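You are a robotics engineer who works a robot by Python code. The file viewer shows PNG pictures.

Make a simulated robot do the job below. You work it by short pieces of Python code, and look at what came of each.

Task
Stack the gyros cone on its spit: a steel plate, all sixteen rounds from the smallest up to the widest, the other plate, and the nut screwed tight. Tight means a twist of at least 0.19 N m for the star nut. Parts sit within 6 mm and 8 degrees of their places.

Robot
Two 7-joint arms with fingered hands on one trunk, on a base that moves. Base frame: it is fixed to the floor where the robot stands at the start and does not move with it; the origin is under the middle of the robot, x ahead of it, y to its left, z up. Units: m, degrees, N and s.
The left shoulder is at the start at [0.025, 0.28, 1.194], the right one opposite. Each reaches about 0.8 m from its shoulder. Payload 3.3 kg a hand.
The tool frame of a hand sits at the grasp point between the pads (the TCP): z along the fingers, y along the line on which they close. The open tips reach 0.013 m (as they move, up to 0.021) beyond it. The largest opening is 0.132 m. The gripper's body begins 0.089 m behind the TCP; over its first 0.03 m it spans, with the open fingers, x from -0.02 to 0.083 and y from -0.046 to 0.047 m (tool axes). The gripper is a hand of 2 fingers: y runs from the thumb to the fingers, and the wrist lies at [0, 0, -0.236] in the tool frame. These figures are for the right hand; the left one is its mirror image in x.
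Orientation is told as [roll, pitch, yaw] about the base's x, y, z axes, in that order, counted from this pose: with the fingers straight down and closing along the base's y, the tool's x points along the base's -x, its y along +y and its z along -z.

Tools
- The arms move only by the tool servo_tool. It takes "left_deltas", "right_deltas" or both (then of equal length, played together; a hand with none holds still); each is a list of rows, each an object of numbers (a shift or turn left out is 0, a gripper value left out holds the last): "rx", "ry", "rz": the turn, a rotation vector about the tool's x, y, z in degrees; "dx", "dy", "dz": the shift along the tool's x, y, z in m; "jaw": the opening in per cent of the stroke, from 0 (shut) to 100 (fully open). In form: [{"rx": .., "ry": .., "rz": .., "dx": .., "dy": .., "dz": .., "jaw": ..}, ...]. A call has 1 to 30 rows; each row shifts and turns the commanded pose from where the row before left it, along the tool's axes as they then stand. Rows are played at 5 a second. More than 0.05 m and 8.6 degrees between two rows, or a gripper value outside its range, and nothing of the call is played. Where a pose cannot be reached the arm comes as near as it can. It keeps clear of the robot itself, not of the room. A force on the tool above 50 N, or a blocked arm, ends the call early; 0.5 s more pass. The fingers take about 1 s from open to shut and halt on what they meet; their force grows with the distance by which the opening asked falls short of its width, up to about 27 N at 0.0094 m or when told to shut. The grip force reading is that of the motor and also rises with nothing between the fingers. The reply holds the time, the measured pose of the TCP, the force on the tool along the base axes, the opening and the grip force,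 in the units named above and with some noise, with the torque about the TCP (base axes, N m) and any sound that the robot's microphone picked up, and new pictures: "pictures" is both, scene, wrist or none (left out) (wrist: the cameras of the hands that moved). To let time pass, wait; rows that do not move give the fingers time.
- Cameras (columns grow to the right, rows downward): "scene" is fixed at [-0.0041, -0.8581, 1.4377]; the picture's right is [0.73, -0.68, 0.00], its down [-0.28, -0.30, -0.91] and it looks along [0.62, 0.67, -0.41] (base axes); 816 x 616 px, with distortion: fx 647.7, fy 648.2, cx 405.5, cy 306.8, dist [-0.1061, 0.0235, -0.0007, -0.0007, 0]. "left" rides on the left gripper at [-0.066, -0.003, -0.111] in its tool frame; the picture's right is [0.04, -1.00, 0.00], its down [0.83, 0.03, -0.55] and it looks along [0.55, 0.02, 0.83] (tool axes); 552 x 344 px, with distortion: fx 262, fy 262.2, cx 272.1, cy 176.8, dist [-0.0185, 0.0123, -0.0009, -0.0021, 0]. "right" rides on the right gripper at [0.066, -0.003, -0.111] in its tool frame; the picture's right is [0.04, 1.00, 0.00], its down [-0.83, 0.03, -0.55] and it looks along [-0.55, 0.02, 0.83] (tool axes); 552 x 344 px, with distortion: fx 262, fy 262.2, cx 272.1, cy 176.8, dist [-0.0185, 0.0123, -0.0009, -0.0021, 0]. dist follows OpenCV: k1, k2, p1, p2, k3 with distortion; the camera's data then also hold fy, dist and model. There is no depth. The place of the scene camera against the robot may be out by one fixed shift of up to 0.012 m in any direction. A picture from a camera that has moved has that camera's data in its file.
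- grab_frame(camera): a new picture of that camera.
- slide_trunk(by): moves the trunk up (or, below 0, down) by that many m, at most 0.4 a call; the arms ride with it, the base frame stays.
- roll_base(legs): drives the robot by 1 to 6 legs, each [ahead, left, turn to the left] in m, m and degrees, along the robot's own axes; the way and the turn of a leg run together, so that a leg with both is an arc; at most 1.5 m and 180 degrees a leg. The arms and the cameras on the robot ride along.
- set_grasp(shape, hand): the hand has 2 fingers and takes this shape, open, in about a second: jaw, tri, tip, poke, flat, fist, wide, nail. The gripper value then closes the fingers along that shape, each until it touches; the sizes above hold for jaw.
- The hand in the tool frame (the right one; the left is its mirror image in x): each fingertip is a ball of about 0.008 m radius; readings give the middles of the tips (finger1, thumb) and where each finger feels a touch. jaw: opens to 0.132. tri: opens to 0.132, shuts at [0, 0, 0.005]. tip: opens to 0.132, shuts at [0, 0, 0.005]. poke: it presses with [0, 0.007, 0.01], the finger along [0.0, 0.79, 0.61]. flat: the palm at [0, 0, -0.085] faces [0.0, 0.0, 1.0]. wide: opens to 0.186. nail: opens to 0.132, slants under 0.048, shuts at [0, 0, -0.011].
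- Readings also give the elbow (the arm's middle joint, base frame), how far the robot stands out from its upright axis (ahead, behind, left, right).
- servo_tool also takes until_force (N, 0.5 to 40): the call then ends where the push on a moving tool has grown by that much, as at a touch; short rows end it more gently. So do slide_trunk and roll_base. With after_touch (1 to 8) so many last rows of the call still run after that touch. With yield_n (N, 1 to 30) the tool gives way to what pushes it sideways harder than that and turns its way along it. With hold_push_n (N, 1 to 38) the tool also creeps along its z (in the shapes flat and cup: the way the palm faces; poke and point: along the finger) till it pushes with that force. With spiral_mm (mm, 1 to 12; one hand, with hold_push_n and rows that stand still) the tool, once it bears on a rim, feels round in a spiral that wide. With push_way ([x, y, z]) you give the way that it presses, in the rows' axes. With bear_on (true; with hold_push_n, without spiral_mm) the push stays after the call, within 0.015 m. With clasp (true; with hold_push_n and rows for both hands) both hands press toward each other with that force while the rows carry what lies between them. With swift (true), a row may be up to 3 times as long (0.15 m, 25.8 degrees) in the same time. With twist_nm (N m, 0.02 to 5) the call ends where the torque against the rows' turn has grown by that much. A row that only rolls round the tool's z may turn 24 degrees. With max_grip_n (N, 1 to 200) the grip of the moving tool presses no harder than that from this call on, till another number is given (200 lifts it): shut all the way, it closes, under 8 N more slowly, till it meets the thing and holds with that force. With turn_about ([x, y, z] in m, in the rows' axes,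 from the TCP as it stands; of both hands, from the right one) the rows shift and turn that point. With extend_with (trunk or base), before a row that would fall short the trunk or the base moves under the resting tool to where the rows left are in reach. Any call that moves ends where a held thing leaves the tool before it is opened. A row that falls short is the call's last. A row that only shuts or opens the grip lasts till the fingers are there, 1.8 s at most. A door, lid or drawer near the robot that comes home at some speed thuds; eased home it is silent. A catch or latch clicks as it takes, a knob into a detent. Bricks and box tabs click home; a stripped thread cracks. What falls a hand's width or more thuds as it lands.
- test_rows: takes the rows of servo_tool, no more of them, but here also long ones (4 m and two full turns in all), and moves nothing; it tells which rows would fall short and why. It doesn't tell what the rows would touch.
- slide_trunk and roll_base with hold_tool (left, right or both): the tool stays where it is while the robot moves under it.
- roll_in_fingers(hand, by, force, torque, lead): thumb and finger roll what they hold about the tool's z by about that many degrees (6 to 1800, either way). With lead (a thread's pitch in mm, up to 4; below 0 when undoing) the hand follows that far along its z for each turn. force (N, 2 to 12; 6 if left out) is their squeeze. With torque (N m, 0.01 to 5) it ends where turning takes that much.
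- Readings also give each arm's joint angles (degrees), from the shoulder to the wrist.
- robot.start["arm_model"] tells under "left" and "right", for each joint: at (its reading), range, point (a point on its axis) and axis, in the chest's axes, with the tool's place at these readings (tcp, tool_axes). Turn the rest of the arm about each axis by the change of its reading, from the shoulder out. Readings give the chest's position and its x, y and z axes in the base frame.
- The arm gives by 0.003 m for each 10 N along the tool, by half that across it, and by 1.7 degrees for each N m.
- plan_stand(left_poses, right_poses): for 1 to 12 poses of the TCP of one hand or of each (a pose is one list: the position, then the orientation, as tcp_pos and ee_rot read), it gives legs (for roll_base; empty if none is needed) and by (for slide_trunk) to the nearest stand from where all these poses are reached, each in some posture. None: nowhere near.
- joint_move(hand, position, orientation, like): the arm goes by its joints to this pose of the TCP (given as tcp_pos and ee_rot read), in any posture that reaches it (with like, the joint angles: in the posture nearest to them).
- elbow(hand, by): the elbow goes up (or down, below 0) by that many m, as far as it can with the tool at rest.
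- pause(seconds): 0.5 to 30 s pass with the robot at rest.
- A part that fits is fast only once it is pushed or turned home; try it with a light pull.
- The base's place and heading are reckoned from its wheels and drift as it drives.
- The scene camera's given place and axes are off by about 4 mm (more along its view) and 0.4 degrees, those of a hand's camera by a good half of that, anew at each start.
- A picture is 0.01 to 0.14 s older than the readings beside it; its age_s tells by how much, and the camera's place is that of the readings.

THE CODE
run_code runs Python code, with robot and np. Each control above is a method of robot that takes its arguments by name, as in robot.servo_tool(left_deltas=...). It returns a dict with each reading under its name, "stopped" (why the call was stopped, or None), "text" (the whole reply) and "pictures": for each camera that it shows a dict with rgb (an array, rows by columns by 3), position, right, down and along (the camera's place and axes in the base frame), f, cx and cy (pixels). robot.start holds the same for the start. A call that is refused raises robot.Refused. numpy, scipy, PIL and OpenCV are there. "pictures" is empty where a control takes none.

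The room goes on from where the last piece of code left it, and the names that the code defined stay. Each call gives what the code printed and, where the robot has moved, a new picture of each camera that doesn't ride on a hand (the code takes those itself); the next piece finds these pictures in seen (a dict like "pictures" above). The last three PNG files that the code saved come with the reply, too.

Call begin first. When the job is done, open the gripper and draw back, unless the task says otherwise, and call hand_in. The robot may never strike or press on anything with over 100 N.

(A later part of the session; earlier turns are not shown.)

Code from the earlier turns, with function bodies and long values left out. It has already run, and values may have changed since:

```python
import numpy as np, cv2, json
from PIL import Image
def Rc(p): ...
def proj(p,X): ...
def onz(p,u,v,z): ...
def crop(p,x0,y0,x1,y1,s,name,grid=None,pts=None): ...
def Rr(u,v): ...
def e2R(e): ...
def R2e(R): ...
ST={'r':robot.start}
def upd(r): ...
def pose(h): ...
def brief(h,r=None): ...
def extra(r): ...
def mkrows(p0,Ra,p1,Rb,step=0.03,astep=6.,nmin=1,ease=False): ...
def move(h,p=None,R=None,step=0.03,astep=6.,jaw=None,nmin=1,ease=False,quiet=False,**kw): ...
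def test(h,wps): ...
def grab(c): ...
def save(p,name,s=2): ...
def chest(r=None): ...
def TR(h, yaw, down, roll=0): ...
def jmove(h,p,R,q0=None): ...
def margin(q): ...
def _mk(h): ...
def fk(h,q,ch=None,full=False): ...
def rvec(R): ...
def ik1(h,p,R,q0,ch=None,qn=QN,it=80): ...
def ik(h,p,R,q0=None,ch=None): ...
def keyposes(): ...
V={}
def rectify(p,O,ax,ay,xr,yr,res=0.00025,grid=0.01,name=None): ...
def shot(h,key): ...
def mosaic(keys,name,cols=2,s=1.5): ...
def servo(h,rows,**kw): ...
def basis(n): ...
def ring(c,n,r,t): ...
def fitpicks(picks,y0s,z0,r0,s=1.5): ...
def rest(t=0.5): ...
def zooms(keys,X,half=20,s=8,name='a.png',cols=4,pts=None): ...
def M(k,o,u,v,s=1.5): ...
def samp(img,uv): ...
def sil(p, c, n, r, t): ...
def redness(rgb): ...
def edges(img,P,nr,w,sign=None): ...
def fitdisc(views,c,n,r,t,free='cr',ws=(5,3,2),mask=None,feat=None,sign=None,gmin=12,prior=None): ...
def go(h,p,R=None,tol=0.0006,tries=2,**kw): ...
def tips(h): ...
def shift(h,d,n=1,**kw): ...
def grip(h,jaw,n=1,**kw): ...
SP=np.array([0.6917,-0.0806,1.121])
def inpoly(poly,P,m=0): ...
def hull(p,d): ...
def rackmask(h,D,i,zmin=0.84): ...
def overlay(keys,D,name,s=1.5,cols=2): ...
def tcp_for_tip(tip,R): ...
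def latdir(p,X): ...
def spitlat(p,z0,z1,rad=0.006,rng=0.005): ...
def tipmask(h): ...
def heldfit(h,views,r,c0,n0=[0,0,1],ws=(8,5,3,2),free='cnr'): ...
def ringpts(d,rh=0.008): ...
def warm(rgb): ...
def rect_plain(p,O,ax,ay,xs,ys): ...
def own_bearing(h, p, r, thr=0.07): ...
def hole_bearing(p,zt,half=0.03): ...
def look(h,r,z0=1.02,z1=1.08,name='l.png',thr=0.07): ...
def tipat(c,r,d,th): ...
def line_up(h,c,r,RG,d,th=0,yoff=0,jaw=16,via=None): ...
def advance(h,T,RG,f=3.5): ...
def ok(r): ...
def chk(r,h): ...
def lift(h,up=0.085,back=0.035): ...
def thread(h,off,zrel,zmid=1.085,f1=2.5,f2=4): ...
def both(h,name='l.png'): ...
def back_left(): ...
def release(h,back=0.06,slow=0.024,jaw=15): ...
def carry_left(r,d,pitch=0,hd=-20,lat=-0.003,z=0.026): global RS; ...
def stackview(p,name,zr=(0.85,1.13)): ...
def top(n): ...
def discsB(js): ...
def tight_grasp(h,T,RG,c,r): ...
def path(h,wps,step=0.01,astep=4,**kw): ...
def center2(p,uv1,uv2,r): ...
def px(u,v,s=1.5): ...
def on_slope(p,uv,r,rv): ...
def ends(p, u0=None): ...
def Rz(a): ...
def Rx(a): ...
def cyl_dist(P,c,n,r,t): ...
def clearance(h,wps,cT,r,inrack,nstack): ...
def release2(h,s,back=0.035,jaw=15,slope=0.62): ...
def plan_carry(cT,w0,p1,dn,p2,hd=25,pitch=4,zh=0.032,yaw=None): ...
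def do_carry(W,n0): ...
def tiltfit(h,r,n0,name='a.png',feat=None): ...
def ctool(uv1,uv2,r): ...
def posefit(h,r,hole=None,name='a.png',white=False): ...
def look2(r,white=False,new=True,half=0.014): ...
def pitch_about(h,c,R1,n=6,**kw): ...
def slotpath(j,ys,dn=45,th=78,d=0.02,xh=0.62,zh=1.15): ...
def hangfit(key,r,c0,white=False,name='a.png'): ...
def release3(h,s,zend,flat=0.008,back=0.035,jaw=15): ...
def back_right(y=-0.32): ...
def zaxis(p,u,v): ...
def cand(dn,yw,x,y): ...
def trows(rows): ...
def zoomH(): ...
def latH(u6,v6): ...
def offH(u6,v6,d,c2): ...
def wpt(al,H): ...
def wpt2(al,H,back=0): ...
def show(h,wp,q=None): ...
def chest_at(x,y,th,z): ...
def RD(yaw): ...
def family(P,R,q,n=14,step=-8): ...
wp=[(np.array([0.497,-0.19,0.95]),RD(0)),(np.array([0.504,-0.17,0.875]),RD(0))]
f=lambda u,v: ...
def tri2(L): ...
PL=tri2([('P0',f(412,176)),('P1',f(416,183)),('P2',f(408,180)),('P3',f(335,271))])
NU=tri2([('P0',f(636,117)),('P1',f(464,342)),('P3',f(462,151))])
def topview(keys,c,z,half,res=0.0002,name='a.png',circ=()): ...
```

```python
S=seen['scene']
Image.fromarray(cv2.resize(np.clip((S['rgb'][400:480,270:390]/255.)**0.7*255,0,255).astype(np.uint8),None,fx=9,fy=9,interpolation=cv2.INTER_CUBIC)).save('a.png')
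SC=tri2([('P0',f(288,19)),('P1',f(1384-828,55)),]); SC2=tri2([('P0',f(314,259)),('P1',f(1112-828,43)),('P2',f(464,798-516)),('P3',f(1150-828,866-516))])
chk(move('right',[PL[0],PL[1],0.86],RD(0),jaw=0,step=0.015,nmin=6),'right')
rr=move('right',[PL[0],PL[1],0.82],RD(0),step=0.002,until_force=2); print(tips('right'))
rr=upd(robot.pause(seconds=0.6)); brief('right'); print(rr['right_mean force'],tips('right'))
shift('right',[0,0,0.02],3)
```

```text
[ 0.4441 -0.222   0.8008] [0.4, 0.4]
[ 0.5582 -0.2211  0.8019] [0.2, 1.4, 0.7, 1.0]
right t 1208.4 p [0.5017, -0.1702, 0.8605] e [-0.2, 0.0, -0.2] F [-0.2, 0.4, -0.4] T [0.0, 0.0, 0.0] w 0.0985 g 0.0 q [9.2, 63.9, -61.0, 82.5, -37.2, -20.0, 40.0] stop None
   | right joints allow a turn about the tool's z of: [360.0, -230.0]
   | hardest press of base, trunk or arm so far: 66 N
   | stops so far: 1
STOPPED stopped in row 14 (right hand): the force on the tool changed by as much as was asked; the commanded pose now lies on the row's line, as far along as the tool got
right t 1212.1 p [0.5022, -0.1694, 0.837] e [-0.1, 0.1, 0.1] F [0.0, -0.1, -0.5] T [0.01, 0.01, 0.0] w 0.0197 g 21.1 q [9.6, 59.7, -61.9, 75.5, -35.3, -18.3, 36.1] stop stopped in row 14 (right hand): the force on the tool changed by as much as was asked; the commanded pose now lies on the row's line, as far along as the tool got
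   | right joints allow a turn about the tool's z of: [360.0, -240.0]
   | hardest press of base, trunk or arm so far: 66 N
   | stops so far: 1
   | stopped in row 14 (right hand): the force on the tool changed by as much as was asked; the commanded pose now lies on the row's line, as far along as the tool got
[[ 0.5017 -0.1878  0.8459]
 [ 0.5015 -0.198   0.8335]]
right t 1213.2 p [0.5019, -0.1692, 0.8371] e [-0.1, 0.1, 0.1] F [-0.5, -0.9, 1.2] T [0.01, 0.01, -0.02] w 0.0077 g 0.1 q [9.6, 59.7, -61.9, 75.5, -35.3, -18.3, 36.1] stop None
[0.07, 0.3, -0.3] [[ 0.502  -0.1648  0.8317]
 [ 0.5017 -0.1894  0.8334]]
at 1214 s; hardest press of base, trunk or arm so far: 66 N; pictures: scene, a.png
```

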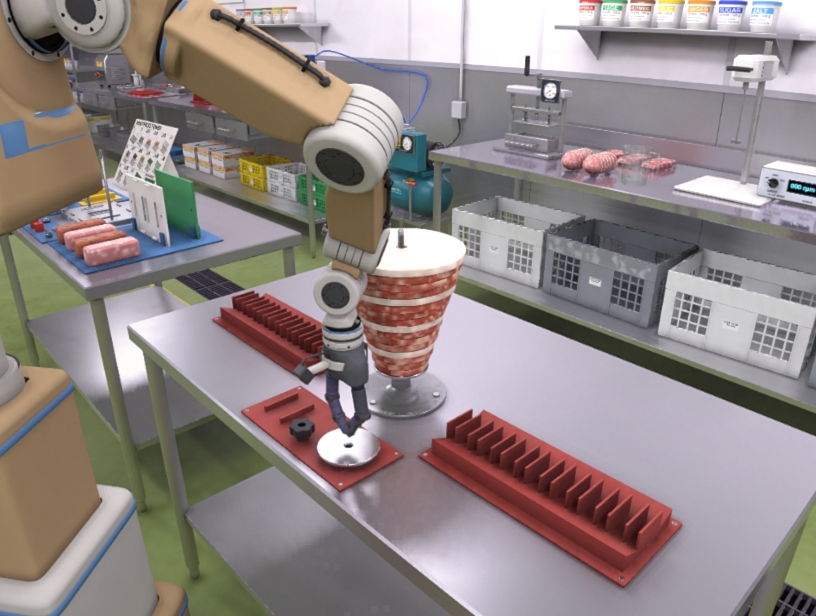

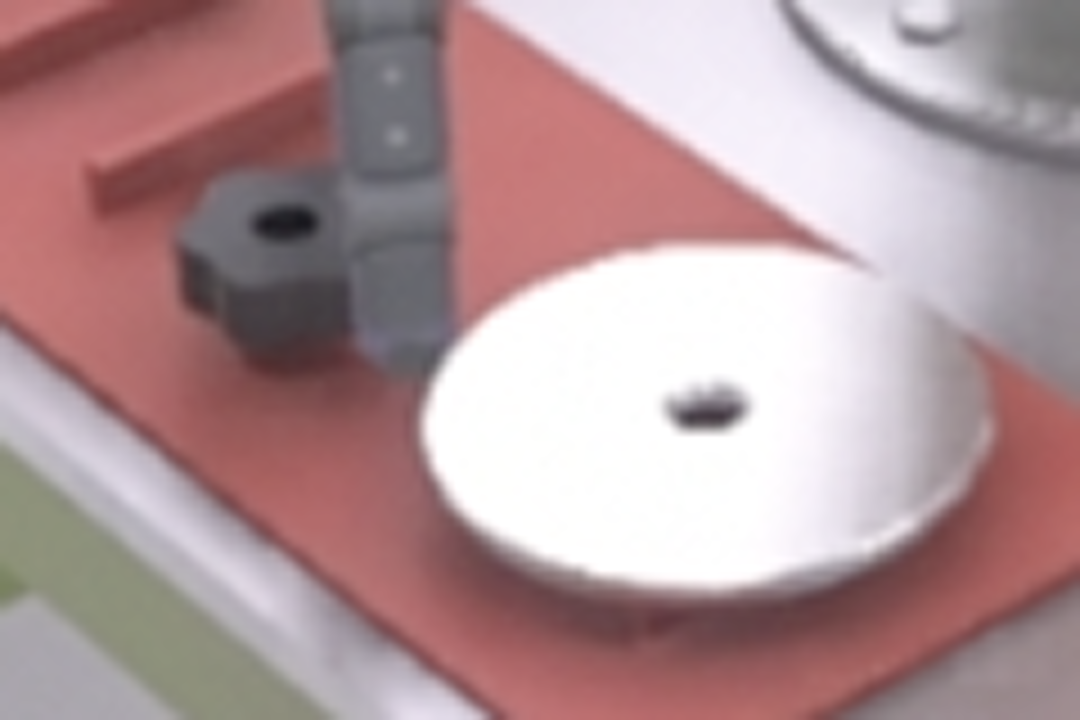

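```python
rr=servo('right',[dict(jaw=30),dict(),dict(),dict()]); rr=servo('right',[dict(jaw=3),dict(),dict(),dict()]); brief('right'); print(rr['right_fingertips'])
rest(); shot('right','P4')
rr=move('right',[PL[0]+0.0,PL[1],0.825],RD(0),step=0.0015,until_force=2); print(tips('right'),rr['right_fingertips'])
rr=upd(robot.pause(seconds=0.6)); brief('right'); print(rr['right_mean force'],tips('right'),rr.get('right_touch'))
shift('right',[0,0,0.03],3); grip('right',100,5); rest(); shot('right','P5')
topview(['P0','P4','P5'],PL,PL[2],0.06,0.00025,'a.png',(0.05,0.007))
```

```text
right t 1218.0 p [0.5005, -0.1692, 0.8583] e [-0.1, 0.1, 0.1] F [-0.1, -0.4, -0.7] T [0.02, 0.0, -0.01] w 0.0044 g 0.0 q [9.0, 63.5, -60.8, 81.9, -37.1, -19.8, 39.2] stop None
[[0.0002, 0.0099, 0.0047], [-0.0005, -0.0093, 0.0041]]
STOPPED stopped in row 17 (right hand): the force on the tool changed by as much as was asked; the commanded pose now lies on the row's line, as far along as the tool got
right t 1222.4 p [0.5007, -0.1708, 0.8373] e [-0.1, 0.1, 0.1] F [-0.3, 0.5, -0.1] T [0.01, 0.0, -0.03] w 0.0053 g 0.1 q [9.3, 59.7, -61.5, 75.7, -35.3, -18.5, 36.1] stop stopped in row 17 (right hand): the force on the tool changed by as much as was asked; the commanded pose now lies on the row's line, as far along as the tool got
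   | right joints allow a turn about the tool's z of: [360.0, -240.0]
   | hardest press of base, trunk or arm so far: 66 N
   | stops so far: 1
   | stopped in row 17 (right hand): the force on the tool changed by as much as was asked; the commanded pose now lies on the row's line, as far along as the tool got
[[ 0.5005 -0.1609  0.8326]
 [ 0.4998 -0.1804  0.8336]] [[0.0002, 0.0099, 0.0047], [0.0009, -0.0096, 0.0037]]
right t 1223.0 p [0.5005, -0.1708, 0.8374] e [-0.1, 0.1, 0.1] F [0.0, 0.0, 0.4] T [0.01, 0.01, 0.01] w 0.0053 g 0.0 q [9.3, 59.7, -61.5, 75.7, -35.3, -18.5, 36.1] stop None
[0.26, -0.18, -0.23] [[ 0.5003 -0.1609  0.8327]
 [ 0.4996 -0.1804  0.8337]] None
right t 1226.2 p [0.502, -0.1706, 0.8672] e [-0.1, 0.1, 0.1] F [0.7, 0.5, -0.4] T [-0.03, 0.0, 0.02] w 0.1316 g 0.1 q [8.6, 64.9, -59.9, 84.5, -38.2, -20.5, 40.4] stop None
   | left_mean force: [-0.05, 0.19, 0.11]
   | right_mean force: [0.11, 0.0, -0.04]
   | right joints allow a turn about the tool's z of: [360.0, -230.0]
   | hardest press of base, trunk or arm so far: 66 N
   | stops so far: 1
at 1227 s; hardest press of base, trunk or arm so far: 66 N; pictures: scene, a.png
```

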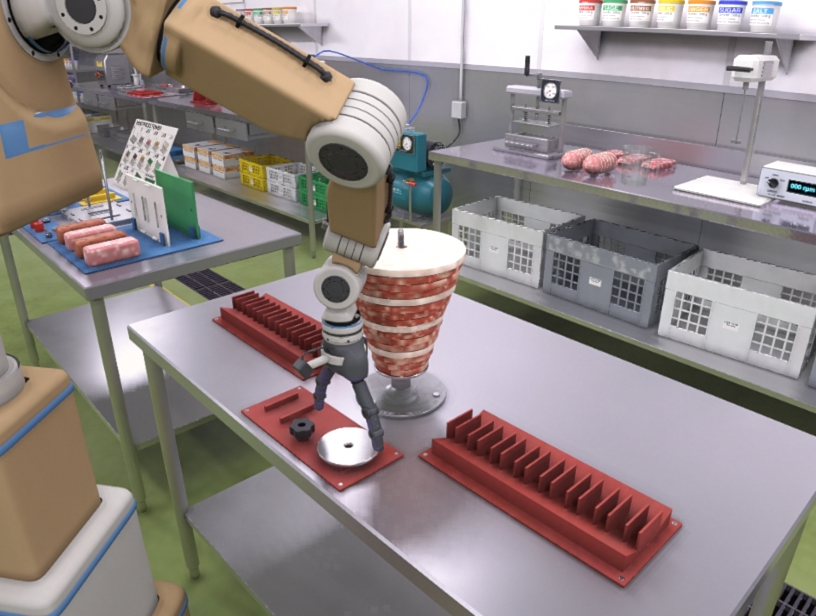

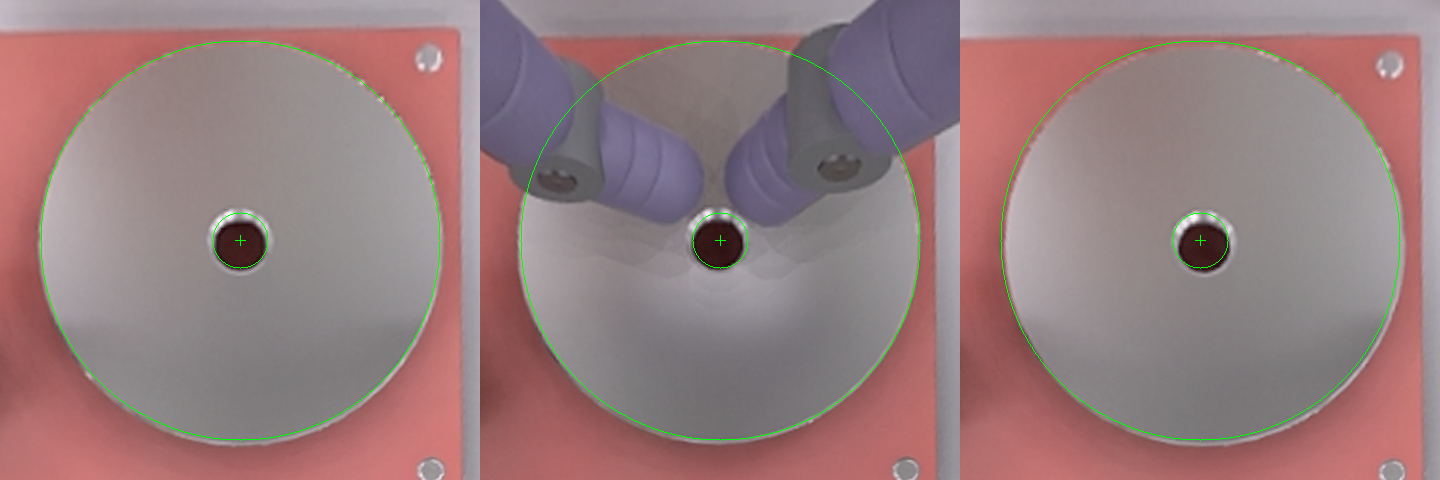

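```python
def dense(wp,st=0.03):
    p0,R=pose('right'); out=[]
    for p,RR in wp:
        p=np.array(p,float); n=max(1,int(np.ceil(np.linalg.norm(p-p0)/st)))
        out+=[(p0+(p-p0)*(i+1)/n,RR) for i in range(n)]; p0=p
    return out
for name,P in {'straight':[[0.505,-0.17,1.15],[SP[0],SP[1],1.15]],'right':[[0.58,-0.27,0.95],[0.62,-0.30,1.15],[SP[0],SP[1],1.15]],'left':[[0.48,-0.05,0.92],[0.55,0.08,1.0],[0.58,0.09,1.15],[SP[0],SP[1],1.15]]}.items():
    print(name); q=np.array(ST['r']['right_joint angles']); wp=[(np.array(p),RD(0)) for p in P]
    for k,(p,R) in enumerate(dense(wp)):
        q,e1,e2=ik1('right',p,R,q,it=16,qn=q)
        if k%3==2: print('  ',p.round(2),q,e1)
    print('  end',q); test('right',wp)
```

```text
straight
   [ 0.5  -0.17  0.95] [  9.8  78.4 -55.9 103.6 -46.9 -20.9  52.4] 0.0
   [ 0.5  -0.17  1.04] [ 13.9  91.  -51.4 119.  -55.7 -16.3  63.7] 0.0
   [ 0.5  -0.17  1.12] [ 20.2 102.4 -44.2 130.  -64.5  -5.6  72.3] 0.0
   [ 0.56 -0.14  1.15] [-14.1  96.6   4.5 118.2 -78.4   1.1  69.7] 0.0
   [ 0.64 -0.11  1.15] [-46.2 118.1  18.9  96.8 -57.3  15.5  67.5] 0.0
  end [-58.3 128.4  22.6  78.5 -52.1  26.4  64.7]
every row is in reach
right fingertips at the last pose, as now bent (base frame): [[0.691, -0.007, 1.146], [0.691, -0.156, 1.146]]
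right
   [ 0.54 -0.22  0.91] [  8.7  74.1 -58.1  82.8 -39.9 -10.2  38. ] 0.0
   [ 0.58 -0.27  0.95] [  9.8  81.1 -57.1  77.4 -42.2   0.5  33.4] 0.0
   [ 0.6  -0.28  1.04] [ 11.8  94.4 -54.2  86.9 -47.8   6.4  37.1] 0.0
   [ 0.61 -0.3   1.12] [ 14.6 104.5 -48.3  89.2 -56.9  14.4  35.9] 0.0
   [ 0.64 -0.25  1.15] [  2.5  96.3 -15.2  85.4 -77.9   7.3  35.6] 0.0
   [ 0.66 -0.16  1.15] [-43.9 112.9  16.   86.4 -60.8  18.1  53.3] 0.0
   [ 0.69 -0.08  1.15] [-59.2 127.5  25.3  78.  -54.4  25.5  63.4] 0.0
  end [-59.2 127.5  25.3  78.  -54.4  25.5  63.4]
every row is in reach
right fingertips at the last pose, as now bent (base frame): [[0.691, -0.007, 1.146], [0.691, -0.156, 1.146]]
left
   [ 0.49 -0.1   0.9 ] [ 15.9  60.9 -57.6  93.5 -51.9 -30.1  52.1] 0.0
   [ 0.49 -0.03  0.93] [ 26.2  52.9 -55.8  95.6 -69.3 -34.9  65. ] 0.0
   [0.53 0.04 0.97] [ 41.8  44.6 -59.2  87.3 -81.  -31.6  71.3] 0.0
   [0.56 0.08 1.02] [ 63.4  41.4 -78.6  83.2 -80.7 -18.7  78.7] 0.0
   [0.57 0.09 1.1 ] [ 83.5  43.4 -94.6  90.  -80.9  -4.7  86.7] 0.0
   [0.6  0.07 1.15] [  96.4   46.8 -103.9   90.7  -80.8    4.3   84. ] 0.0
   [ 0.64 -0.01  1.15] [  98.3   56.4 -107.    84.1  -80.4    5.6   67.9] 0.0
   [ 0.69 -0.08  1.15] [  99.8   60.9 -111.3   69.2  -79.8    8.9   48.5] 0.0
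  end [  99.8   60.9 -111.3   69.2  -79.8    8.9   48.5]
every row is in reach
right fingertips at the last pose, as now bent (base frame): [[0.691, -0.007, 1.146], [0.691, -0.156, 1.146]]
at 1227 s; hardest press of base, trunk or arm so far: 66 N; pictures: scene
```

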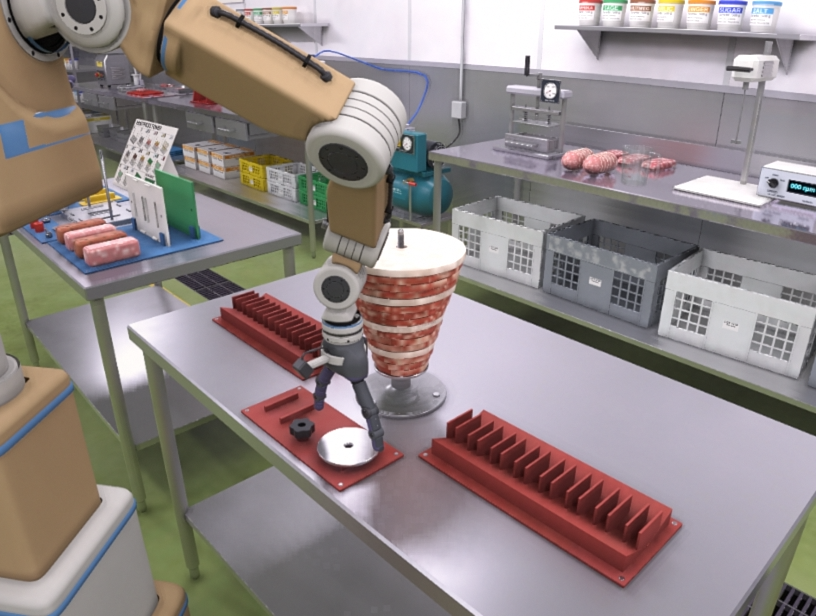

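```python
for q0 in ([27,66,-92,85,-28,-13,50],[38,65,-110,85,-22,-10,56]):
  for name,P in {'mid':[[0.49,-0.10,0.93],[0.50,-0.06,1.15],[SP[0],SP[1],1.15]],'left2':[[0.48,-0.05,0.93],[0.52,0.02,1.03],[0.54,0.03,1.15],[SP[0],SP[1],1.15]]}.items():
    q,_,_=ik1('right',*pose('right'),q0,it=30,qn=np.array(q0,float)); print(name,q,fk('right',q,None,True)[2][3].round(3),ST['r']['right_elbow']); wp=[(np.array(p),RD(0)) for p in P]
    for k,(p,R) in enumerate(dense(wp)):
        q,e1,e2=ik1('right',p,R,q,it=16,qn=q)
        if k%4==3: print('  ',p.round(2),q,e1)
    print('  end',q)
```

```text
mid [ 30.3  66.5 -92.2  84.4 -29.6 -15.2  49.7] [ 0.467 -0.268  1.346] [0.439, -0.2914, 1.3269]
   [ 0.49 -0.1   0.93] [ 39.6  67.5 -87.7 101.9 -47.5 -25.4  64.2] 0.0
   [ 0.5  -0.08  1.04] [ 53.8  74.2 -80.7 120.8 -72.1 -21.   82.7] 0.0
   [ 0.5  -0.06  1.15] [ 107.    73.4 -114.2  133.   -81.    -1.8   98.8] 0.0
   [ 0.61 -0.07  1.15] [ 106.6   70.3 -115.5  101.4  -79.3    3.5   70.5] 0.0
  end [ 103.8   60.2 -118.8   70.6  -76.5   11.9   50.4]
left2 [ 30.3  66.5 -92.2  84.4 -29.6 -15.2  49.7] [ 0.467 -0.268  1.346] [0.439, -0.2914, 1.3269]
   [ 0.48 -0.07  0.92] [ 40.   62.1 -87.7  99.  -48.8 -27.1  66.4] 0.0
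   [ 0.5  -0.01  0.99] [ 53.1  56.9 -82.5 104.3 -70.7 -24.5  82.2] 0.0
   [0.53 0.02 1.08] [ 75.   55.4 -90.  109.  -81.  -12.   93. ] 0.0
   [0.56 0.01 1.15] [  98.5   58.  -105.3  108.9  -80.9    1.7   90.8] 0.0
   [ 0.65 -0.05  1.15] [ 100.2   62.8 -109.1   86.   -80.3    5.3   63.2] 0.0
  end [ 100.3   60.9 -112.2   69.4  -79.4    9.3   48.7]
mid [  42.4   65.5 -110.5   85.   -24.2  -13.3   55.2] [ 0.481 -0.254  1.355] [0.439, -0.2914, 1.3269]
   [ 0.49 -0.1   0.93] [  52.9   66.7 -106.   102.5  -42.   -23.3   67.8] 0.0
   [ 0.5  -0.08  1.04] [ 68.8  74.2 -99.2 121.2 -66.8 -19.8  83.7] 0.0
   [ 0.5  -0.06  1.15] [ 107.    73.4 -114.2  133.   -81.    -1.8   98.8] 0.0
   [ 0.61 -0.07  1.15] [ 106.6   70.3 -115.5  101.4  -79.3    3.5   70.5] 0.0
  end [ 103.8   60.2 -118.8   70.6  -76.5   11.9   50.4]
left2 [  42.4   65.5 -110.5   85.   -24.2  -13.3   55.2] [ 0.481 -0.254  1.355] [0.439, -0.2914, 1.3269]
   [ 0.48 -0.07  0.92] [  52.4   61.2 -105.6   99.8  -42.8  -24.4   70.8] 0.0
   [ 0.5  -0.01  0.99] [  65.1   56.6 -100.1  105.5  -62.9  -21.    85.3] 0.0
   [0.53 0.02 1.08] [ 78.3  55.4 -94.9 109.4 -78.5 -11.   93.5] 0.0
   [0.56 0.01 1.15] [  98.5   58.  -105.3  108.9  -80.9    1.7   90.8] 0.0
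   [ 0.65 -0.05  1.15] [ 100.2   62.8 -109.1   86.   -80.3    5.3   63.2] 0.0
  end [ 100.3   60.9 -112.2   69.4  -79.4    9.3   48.7]
at 1227 s; hardest press of base, trunk or arm so far: 66 N; pictures: none, as the robot has not moved
```

```python
UP=[np.array(p) for p in ([0.48,-0.05,0.93],[0.51,0.02,1.03],[0.525,0.035,1.155],[0.60,-0.02,1.16])]
wp=[(p,RD(0)) for p in UP]+[(np.array([SP[0],SP[1],1.15]),RD(0))]
if show('right',wp):
    for k in range(len(wp)):
        chk(move('right',*wp[k],step=0.015,quiet=True),'right'); brief('right')
    go('right',*wp[-1]); rest(); shot('right','S0'); extra(ST['r'])
    mosaic(['S0'],'a.png')
```

```text
[ 0.48 -0.05  0.93] [ 31.   58.6 -69.5 100.2 -60.5 -32.   67.7] 0.0 0.0 elbow [ 0.47 -0.23  1.32]
[0.51 0.02 1.03] [ 58.7  53.7 -78.8 106.2 -80.8 -21.3  89.3] 0.0 0.0 elbow [ 0.52 -0.18  1.37]
[0.525 0.035 1.155] [  99.2   54.1 -104.9  116.7  -81.     1.5  102.3] 0.0 0.0 elbow [ 0.54 -0.16  1.49]
[ 0.6  -0.02  1.16] [ 103.2   62.3 -109.7  101.5  -81.     4.4   78.7] 0.0 0.0 elbow [ 0.53 -0.2   1.5 ]
[ 0.692 -0.081  1.15 ] [  98.9   61.  -109.7   68.9  -80.5    8.3   48.1] 0.0 0.0 elbow [ 0.53 -0.2   1.48]
16 every row is in reach
right t 1229.3 p [0.48, -0.0483, 0.9304] e [0.2, -0.3, 0.1] F [-0.5, -0.3, -0.7] T [0.0, 0.02, 0.01] w 0.1316 g 0.0 q [21.5, 56.8, -55.8, 100.9, -65.1, -36.0, 64.9] stop None
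right t 1231.5 p [0.5092, 0.0197, 1.0303] e [0.0, -0.1, -0.4] F [-0.4, -0.2, 0.4] T [-0.03, -0.02, 0.03] w 0.1316 g 0.0 q [61.0, 54.3, -82.4, 108.2, -79.4, -21.0, 91.6] stop None
right t 1233.8 p [0.5262, 0.0351, 1.1549] e [-0.1, 0.3, 0.0] F [0.1, 0.1, -1.2] T [-0.03, 0.01, -0.01] w 0.1316 g 0.1 q [105.0, 53.3, -113.0, 118.1, -76.2, 2.9, 103.6] stop None
right t 1235.8 p [0.6004, -0.0202, 1.1607] e [0.1, -0.2, 0.2] F [-0.1, 0.8, 0.3] T [0.01, 0.0, 0.02] w 0.1316 g 0.0 q [109.8, 61.9, -119.0, 104.3, -76.5, 5.8, 80.9] stop None
right t 1237.9 p [0.691, -0.0811, 1.1487] e [0.2, 0.1, 0.1] F [0.1, -0.9, -0.2] T [0.01, 0.0, -0.02] w 0.1316 g 0.1 q [108.8, 60.8, -126.2, 74.8, -73.0, 13.8, 53.3] stop None
right t 1240.7 p [0.6907, -0.0811, 1.1503] e [-0.2, 0.1, -0.1] F [0.1, -0.6, -0.1] T [-0.02, -0.01, -0.02] w 0.1316 g 0.0 q [108.5, 60.5, -126.1, 74.5, -73.2, 13.7, 53.6] stop None
   | left_mean force: [-0.03, -0.18, 0.32]
   | right_mean force: [0.02, 0.02, -0.13]
   | hardest press of base, trunk or arm so far: 66 N
   | stops so far: 1
at 1241 s; hardest press of base, trunk or arm so far: 66 N; pictures: scene, a.png
```

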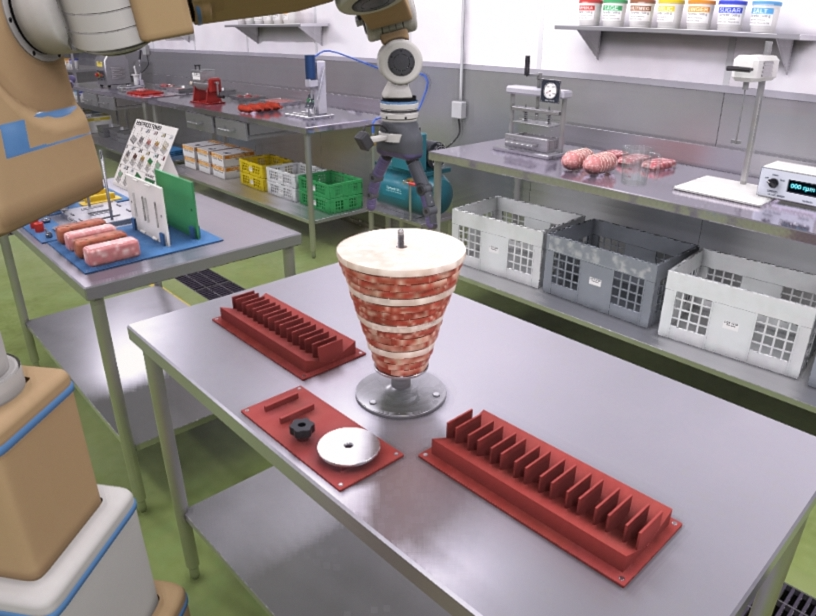

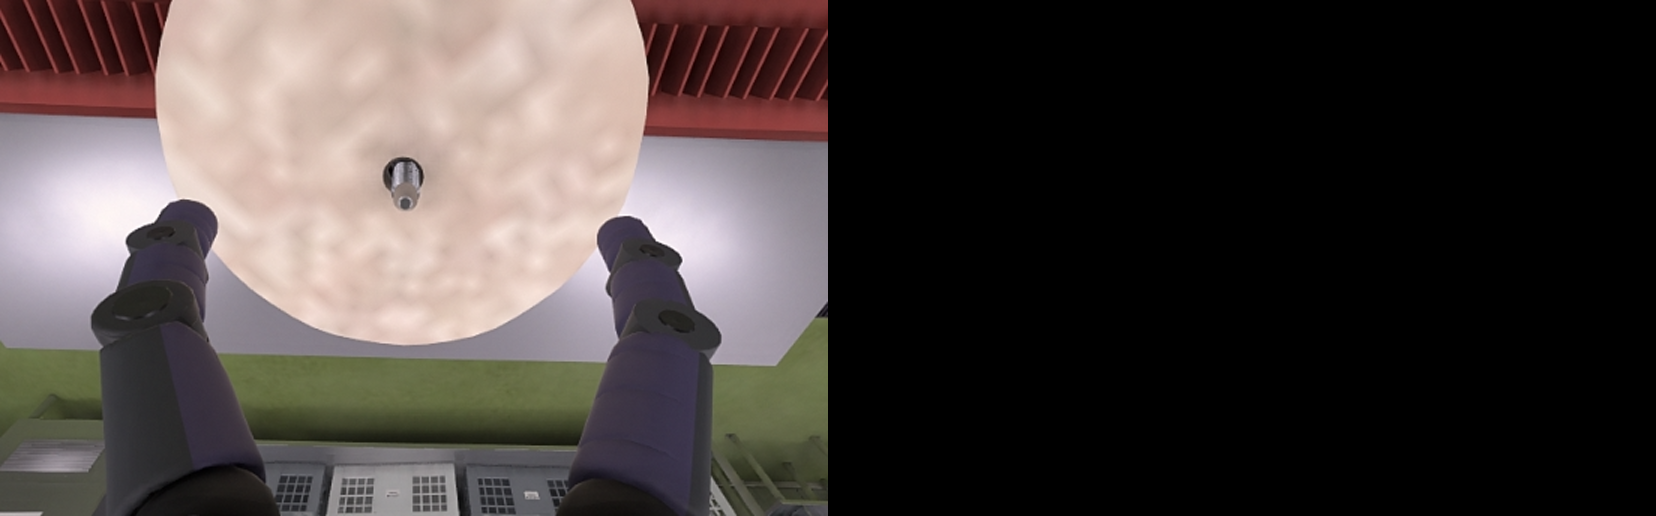

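```python
def roll(deg,st=12,**kw):
    n=max(1,int(np.ceil(abs(deg)/st))); return servo('right',[dict(rz=deg/n) for i in range(n)],**kw)
go('right',[SP[0],SP[1],1.13],RD(0)); rest(); shot('right','S0')
for key,dg in (('S3',90),('S1',-180),('S2',-90)):
    chk(roll(dg),'right'); rest(0.6); brief('right'); shot('right',key)
chk(roll(180),'right'); rest(0.6); brief('right'); shot('right','S4')
ims=[]
for k in ('S0','S1','S2','S3','S4'):
    u=proj(V[k],SP)[0]; x0,y0=int(u[0])-20,int(u[1])-25; print(k,x0,y0,u.round(1))
    ims.append(cv2.resize(V[k]['rgb'][y0:y0+45,x0:x0+40],None,fx=8,fy=8,interpolation=cv2.INTER_CUBIC))
Image.fromarray(np.hstack(ims)).save('a.png')
```

```text
right t 1243.8 p [0.6923, -0.081, 1.1298] e [0.1, -0.2, -0.1] F [-0.4, -0.1, 0.0] T [-0.03, 0.01, 0.0] w 0.1316 g 0.1 q [105.2, 60.6, -125.6, 74.2, -70.0, 12.9, 54.0] stop None
right t 1247.0 p [0.6927, -0.0806, 1.1298] e [-0.2, 0.0, -89.7] F [1.1, -0.2, 0.2] T [0.01, -0.01, 0.0] w 0.1316 g 0.1 q [99.3, 61.2, -115.3, 71.1, -75.2, 9.9, 140.2] stop None
right t 1250.9 p [0.6924, -0.0805, 1.1299] e [0.3, 0.0, 89.9] F [-0.2, 0.5, -0.2] T [0.02, 0.01, 0.01] w 0.1316 g 0.0 q [108.2, 59.3, -130.7, 74.2, -68.3, 15.6, -35.0] stop None
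right t 1253.5 p [0.6926, -0.0808, 1.1291] e [-0.1, -0.5, -180.0] F [0.2, -0.4, 0.1] T [0.0, 0.01, 0.03] w 0.1316 g 0.0 q [106.3, 59.3, -128.8, 73.2, -68.6, 15.2, -125.9] stop None
right t 1257.5 p [0.6923, -0.0811, 1.129] e [0.3, 0.2, 0.1] F [1.0, -0.4, 0.3] T [0.0, 0.0, 0.01] w 0.1316 g 0.0 q [97.8, 61.6, -114.0, 71.2, -74.7, 9.2, 50.2] stop None
S0 251 133 [272.  158.3]
S1 247 129 [267.9 154.4]
S2 251 132 [271.5 157.6]
S3 252 130 [272.1 155.4]
S4 253 132 [273.  157.1]
at 1257 s; hardest press of base, trunk or arm so far: 66 N; pictures: scene, a.png
```

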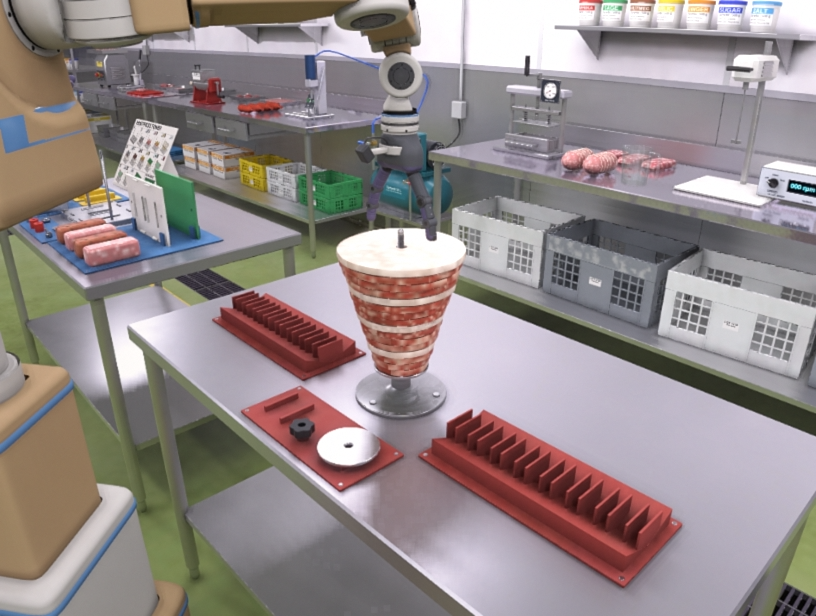

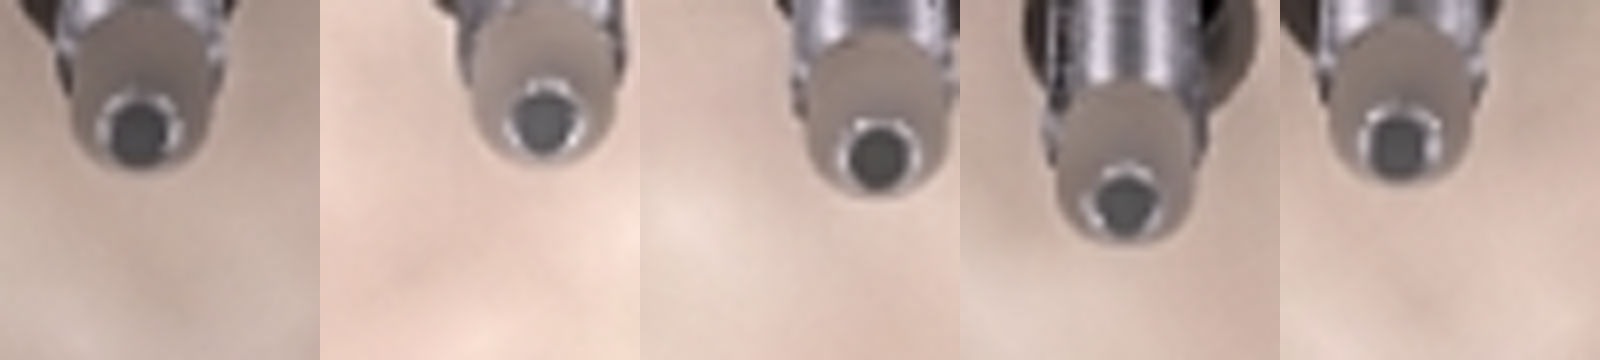

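```python
obs={'S0':(251,133,139,134),'S1':(247,129,543-320,122),'S2':(251,132,877-640,158),'S3':(252,130,1125-960,205),'S4':(253,132,1398-1280,148)}
L=[(k,(x0+(u+.5)/8-.5,y0+(v+.5)/8-.5)) for k,(x0,y0,u,v) in obs.items()]
X=tri2(L[:4]); X2=tri2(L[1:])
for k,(u,v) in L:
    Y=onz(V[k],u,v,1.121); Rk=np.array([V[k]['right'],V[k]['down'],V[k]['along']])
    rt=np.array(V[k]['right'])*[1,1,0]; rt/=np.linalg.norm(rt); fw=np.array(V[k]['along'])*[1,1,0]; fw/=np.linalg.norm(fw)
    print(k,Y.round(4),'err right %.1f fwd %.1f'%((Y-X)@rt*1e3,(Y-X)@fw*1e3))
SP_old=SP.copy(); SP2=np.r_[(X[:2]+X2[:2])/2,1.121]; print(SP2)
```

```text
[ 0.6905 -0.084   1.1138] [1.2, 2.3, 1.7, 1.4]
[ 0.6908 -0.0842  1.1144] [2.5, 1.6, 1.1, 0.7]
S0 [ 0.6865 -0.0828  1.121 ] err right 1.3 fwd -3.9
S1 [ 0.6886 -0.0868  1.121 ] err right 2.0 fwd -2.8
S2 [ 0.6956 -0.0849  1.121 ] err right 1.1 fwd -5.1
S3 [ 0.6917 -0.0805  1.121 ] err right 1.4 fwd -3.5
S4 [ 0.6878 -0.0837  1.121 ] err right 0.4 fwd -2.7
[ 0.6907 -0.0841  1.121 ]
at 1257 s; hardest press of base, trunk or arm so far: 66 N; pictures: none, as the robot has not moved
```

```python
SP=SP2.copy()
chk(move('right',[SP[0],SP[1],1.16],RD(0),step=0.015,quiet=True),'right')
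for p in UP[::-1]: chk(move('right',p,RD(0),step=0.018,quiet=True),'right')
brief('right')
chk(move('right',[PL[0],PL[1],0.88],RD(-25),step=0.015,jaw=88,quiet=True),'right')
go('right',[PL[0],PL[1],0.845],RD(-25),step=0.008); rest(); shot('right','P6'); print(tips('right'))
topview(['P6'],PL,0.8181,0.075,0.00025,'b.png',(0.05,0.007)); mosaic(['P6'],'a.png')
```

```text
right t 1266.1 p [0.4807, -0.0514, 0.9286] e [0.1, -0.1, 0.2] F [-1.4, -0.5, -0.2] T [0.03, 0.0, 0.0] w 0.1316 g 0.1 q [65.7, 55.8, -122.2, 103.1, -40.0, -23.9, 80.4] stop None
right t 1271.1 p [0.5008, -0.1696, 0.8451] e [-0.1, -0.1, -25.2] F [-0.6, 0.4, 0.2] T [0.01, 0.02, 0.01] w 0.1144 g 0.1 q [45.0, 60.3, -120.6, 80.1, -17.4, -11.3, 84.2] stop None
[[ 0.5287 -0.111   0.8392]
 [ 0.4723 -0.2303  0.8409]]
at 1272 s; hardest press of base, trunk or arm so far: 66 N; pictures: scene, b.png, a.png
```

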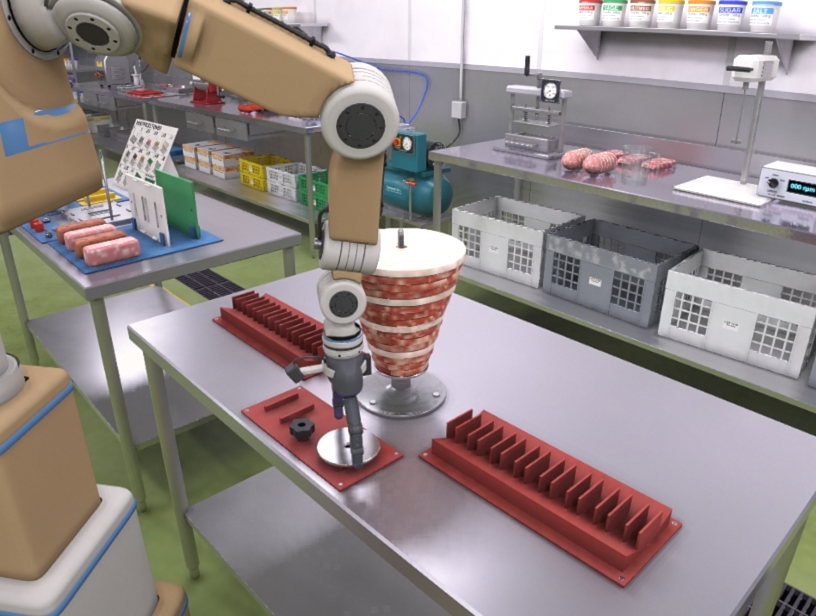

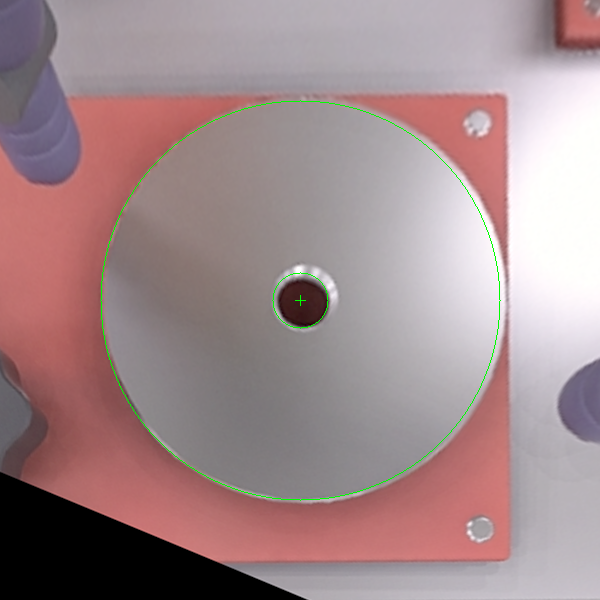

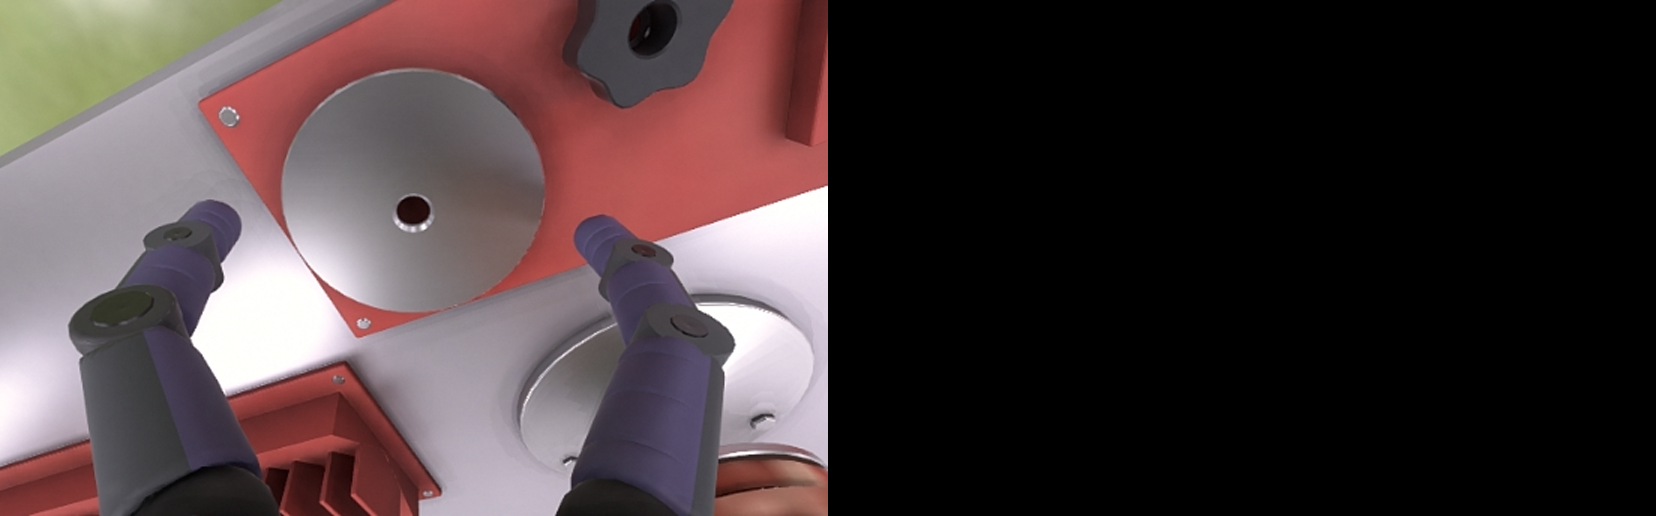

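```python
Pt=np.array([0.5015,-0.1700,0.8262])
rr=move('right',Pt,RD(-25),step=0.003,until_force=4); rest(); go('right',Pt,RD(-25),tol=0.0006,tries=1); print(tips('right'))
servo('right',[dict(jaw=80),dict(),dict()],max_grip_n=20); print(tips('right'))
grip('right',60,5,max_grip_n=20); print(tips('right')); shot('right','P7')
rr=shift('right',[0,0,0.024],6,until_force=10); rest(); brief('right'); extra(ST['r']); shot('right','P8'); mosaic(['P7','P8'],'a.png')
```

```text
right t 1273.4 p [0.5001, -0.1691, 0.8263] e [-0.1, 0.0, -24.5] F [-0.2, 0.7, -0.6] T [0.0, -0.01, -0.03] w 0.1144 g 0.1 q [43.8, 56.3, -123.1, 74.7, -14.7, -8.9, 85.4] stop None
   | right joints allow a turn about the tool's z of: [100.0, -270.0]
   | hardest press of base, trunk or arm so far: 66 N
   | stops so far: 1
right t 1274.8 p [0.5019, -0.1701, 0.8263] e [0.3, -0.1, -25.1] F [-0.3, 0.2, 0.9] T [0.0, -0.02, 0.01] w 0.1144 g 0.0 q [43.4, 56.6, -122.9, 74.5, -13.9, -8.8, 85.5] stop None
[[ 0.5297 -0.1115  0.8208]
 [ 0.4735 -0.2309  0.8216]]
[[ 0.5279 -0.1144  0.8217]
 [ 0.4752 -0.2255  0.8204]]
right t 1278.1 p [0.5018, -0.17, 0.8265] e [0.3, -0.1, -25.1] F [0.0, 1.1, 0.7] T [-0.05, -0.01, -0.03] w 0.0928 g 19.9 q [43.4, 56.6, -122.9, 74.5, -14.0, -8.8, 85.6] stop None
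   | left_mean force: [0.07, -0.02, 0.18]
   | right_mean force: [0.23, 0.33, 0.32]
   | right_touch: [[0.0003, 0.0491, 0.0055], [-0.0008, -0.0502, 0.005]]
   | right joints allow a turn about the tool's z of: [100.0, -270.0]
   | hardest press of base, trunk or arm so far: 66 N
   | stops so far: 1
[[ 0.5241 -0.1208  0.8202]
 [ 0.479  -0.2203  0.8217]]
right t 1280.2 p [0.5022, -0.1699, 0.85] e [0.4, -0.1, -25.1] F [-0.8, -0.5, -3.0] T [-0.01, -0.03, 0.0] w 0.0929 g 19.5 q [46.8, 61.3, -122.5, 81.8, -16.8, -11.6, 84.5] stop None
   | left_mean force: [0.14, -0.21, 0.11]
   | right_mean force: [-0.17, -0.23, -3.36]
   | right_touch: [[0.0005, 0.0489, 0.0066], [-0.0013, -0.0502, 0.0037]]
   | hardest press of base, trunk or arm so far: 66 N
   | stops so far: 1
at 1280 s; hardest press of base, trunk or arm so far: 66 N; pictures: scene, a.png
```

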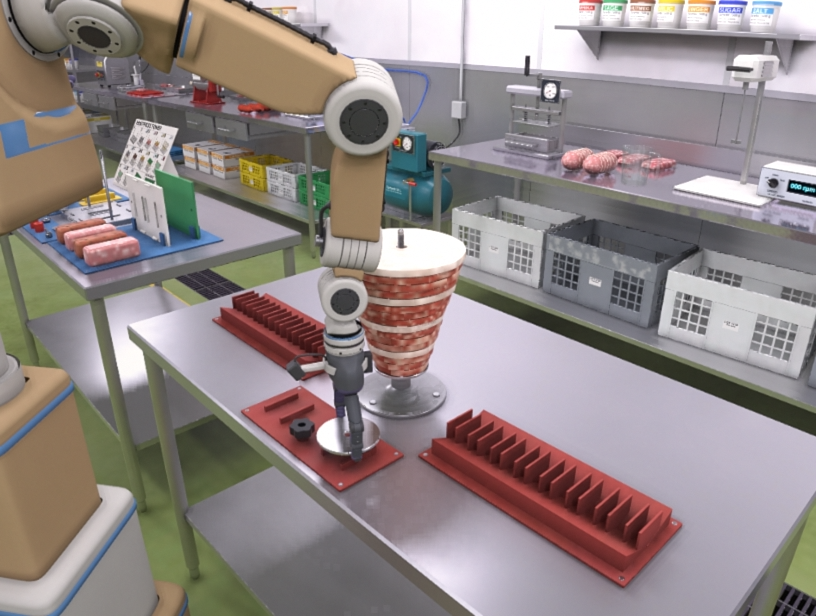

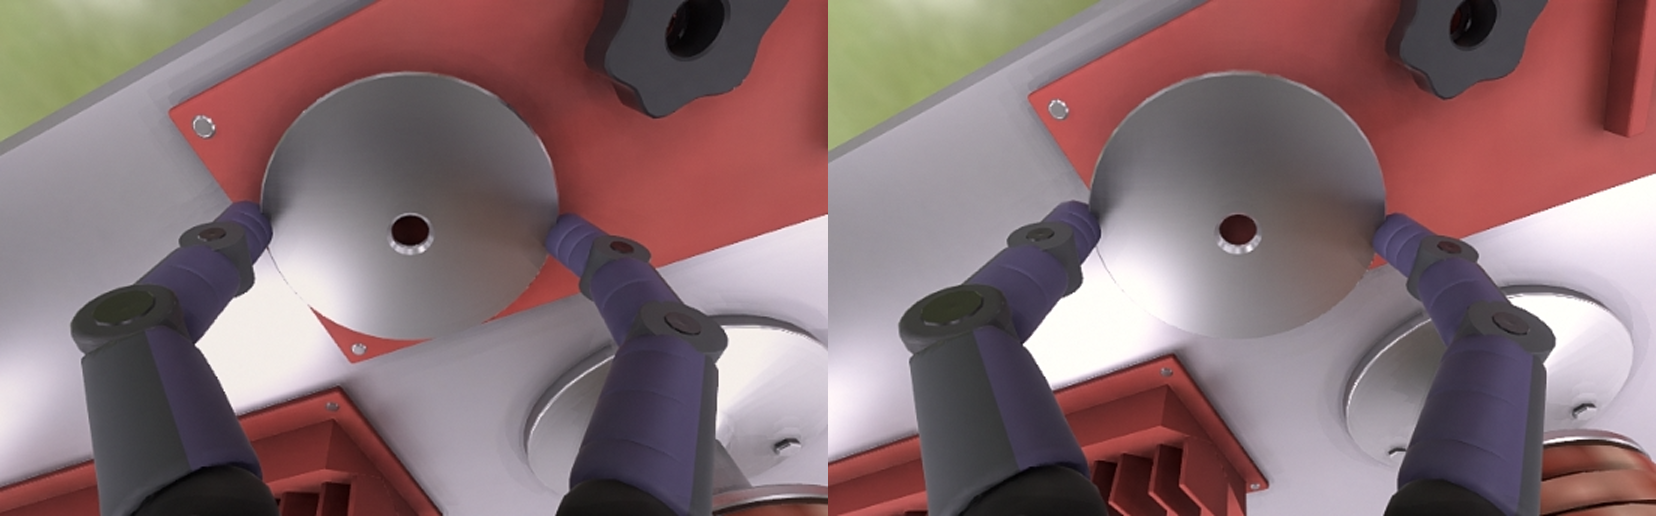

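```python
Rp=RD(-25)
wp=[(np.array([0.50,-0.16,0.90]),Rp)]+[(p,Rp) for p in UP]+[(np.array([SP[0],SP[1],1.15]),Rp)]
if show('right',wp):
    for k in range(len(wp)):
        chk(move('right',*wp[k],step=0.012,quiet=True,ease=True),'right'); brief('right')
    go('right',[SP[0],SP[1],1.138],Rp,step=0.004); rest(); shot('right','P9'); extra(ST['r'])
    mosaic(['P8','P9'],'a.png')
```

```text
[ 0.5  -0.16  0.9 ] [  57.9   67.5 -125.8   94.4  -24.6  -15.7   86.5] 0.0 0.0 elbow [ 0.5  -0.25  1.39]
[ 0.48 -0.05  0.93] [  70.3   53.3 -129.1  102.8  -37.2  -22.   108.2] 0.0 0.0 elbow [ 0.52 -0.18  1.39]
[0.51 0.02 1.03] [  94.4   45.8 -134.4  109.9  -49.7  -10.1  124.5] 0.0 0.0 elbow [ 0.54 -0.13  1.47]
[0.525 0.035 1.155] [ 120.7   45.2 -138.7  118.7  -57.7    6.8  131.7] 0.0 0.0 elbow [ 0.53 -0.14  1.56]
[ 0.6  -0.02  1.16] [ 123.9   54.3 -144.   104.8  -61.    12.2  109.8] 0.0 0.0 elbow [ 0.52 -0.19  1.55]
[ 0.691 -0.084  1.15 ] [ 116.6   56.3 -144.    76.6  -62.4   21.    83.8] 0.0 0.0 elbow [ 0.53 -0.19  1.53]
17 every row is in reach
right t 1282.0 p [0.5004, -0.1612, 0.8992] e [-0.2, 0.0, -25.1] F [-0.1, -0.1, -3.2] T [0.03, 0.02, 0.01] w 0.0929 g 20.0 q [54.3, 69.3, -120.3, 95.3, -26.3, -16.8, 84.8] stop None
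right t 1285.4 p [0.4799, -0.0483, 0.9313] e [-0.2, 0.0, -25.1] F [-0.5, -0.4, -2.5] T [0.01, -0.03, 0.05] w 0.0929 g 20.3 q [62.5, 57.2, -115.9, 103.8, -43.7, -24.8, 104.9] stop None
right t 1289.1 p [0.5087, 0.0187, 1.0302] e [0.5, 0.0, -24.7] F [-0.1, 0.3, -2.2] T [-0.01, -0.01, -0.01] w 0.0929 g 20.0 q [78.4, 53.5, -108.9, 110.4, -65.1, -16.4, 119.3] stop None
right t 1292.6 p [0.5256, 0.0363, 1.1549] e [-0.1, 0.2, -25.0] F [1.1, -0.1, -4.1] T [0.0, -0.02, 0.01] w 0.0926 g 19.7 q [106.4, 52.7, -115.8, 118.4, -74.1, 2.8, 129.3] stop None
right t 1295.3 p [0.6006, -0.0215, 1.1593] e [-0.3, -0.1, -25.0] F [-0.3, 1.0, -2.8] T [0.0, 0.0, -0.01] w 0.0926 g 20.2 q [108.5, 61.9, -117.7, 103.9, -77.3, 5.5, 105.9] stop None
right t 1298.4 p [0.6908, -0.084, 1.1511] e [0.2, 0.0, -25.0] F [-0.7, -0.6, -2.4] T [0.02, 0.03, 0.01] w 0.0926 g 19.7 q [108.0, 61.7, -124.2, 75.2, -74.1, 12.7, 78.1] stop None
right t 1301.8 p [0.6923, -0.0837, 1.1389] e [0.0, 0.1, -25.2] F [0.0, 0.4, -3.6] T [0.0, 0.0, 0.02] w 0.0916 g 19.9 q [105.6, 61.4, -124.0, 74.2, -72.2, 12.5, 78.0] stop None
   | left_mean force: [-0.17, -0.03, -0.16]
   | right_mean force: [0.23, 0.04, -3.82]
   | right_touch: [[-0.0002, 0.0491, 0.0059], [-0.0012, -0.0501, 0.0052]]
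   | hardest press of base, trunk or arm so far: 66 N
   | stops so far: 1
at 1302 s; hardest press of base, trunk or arm so far: 66 N; pictures: scene, a.png
```

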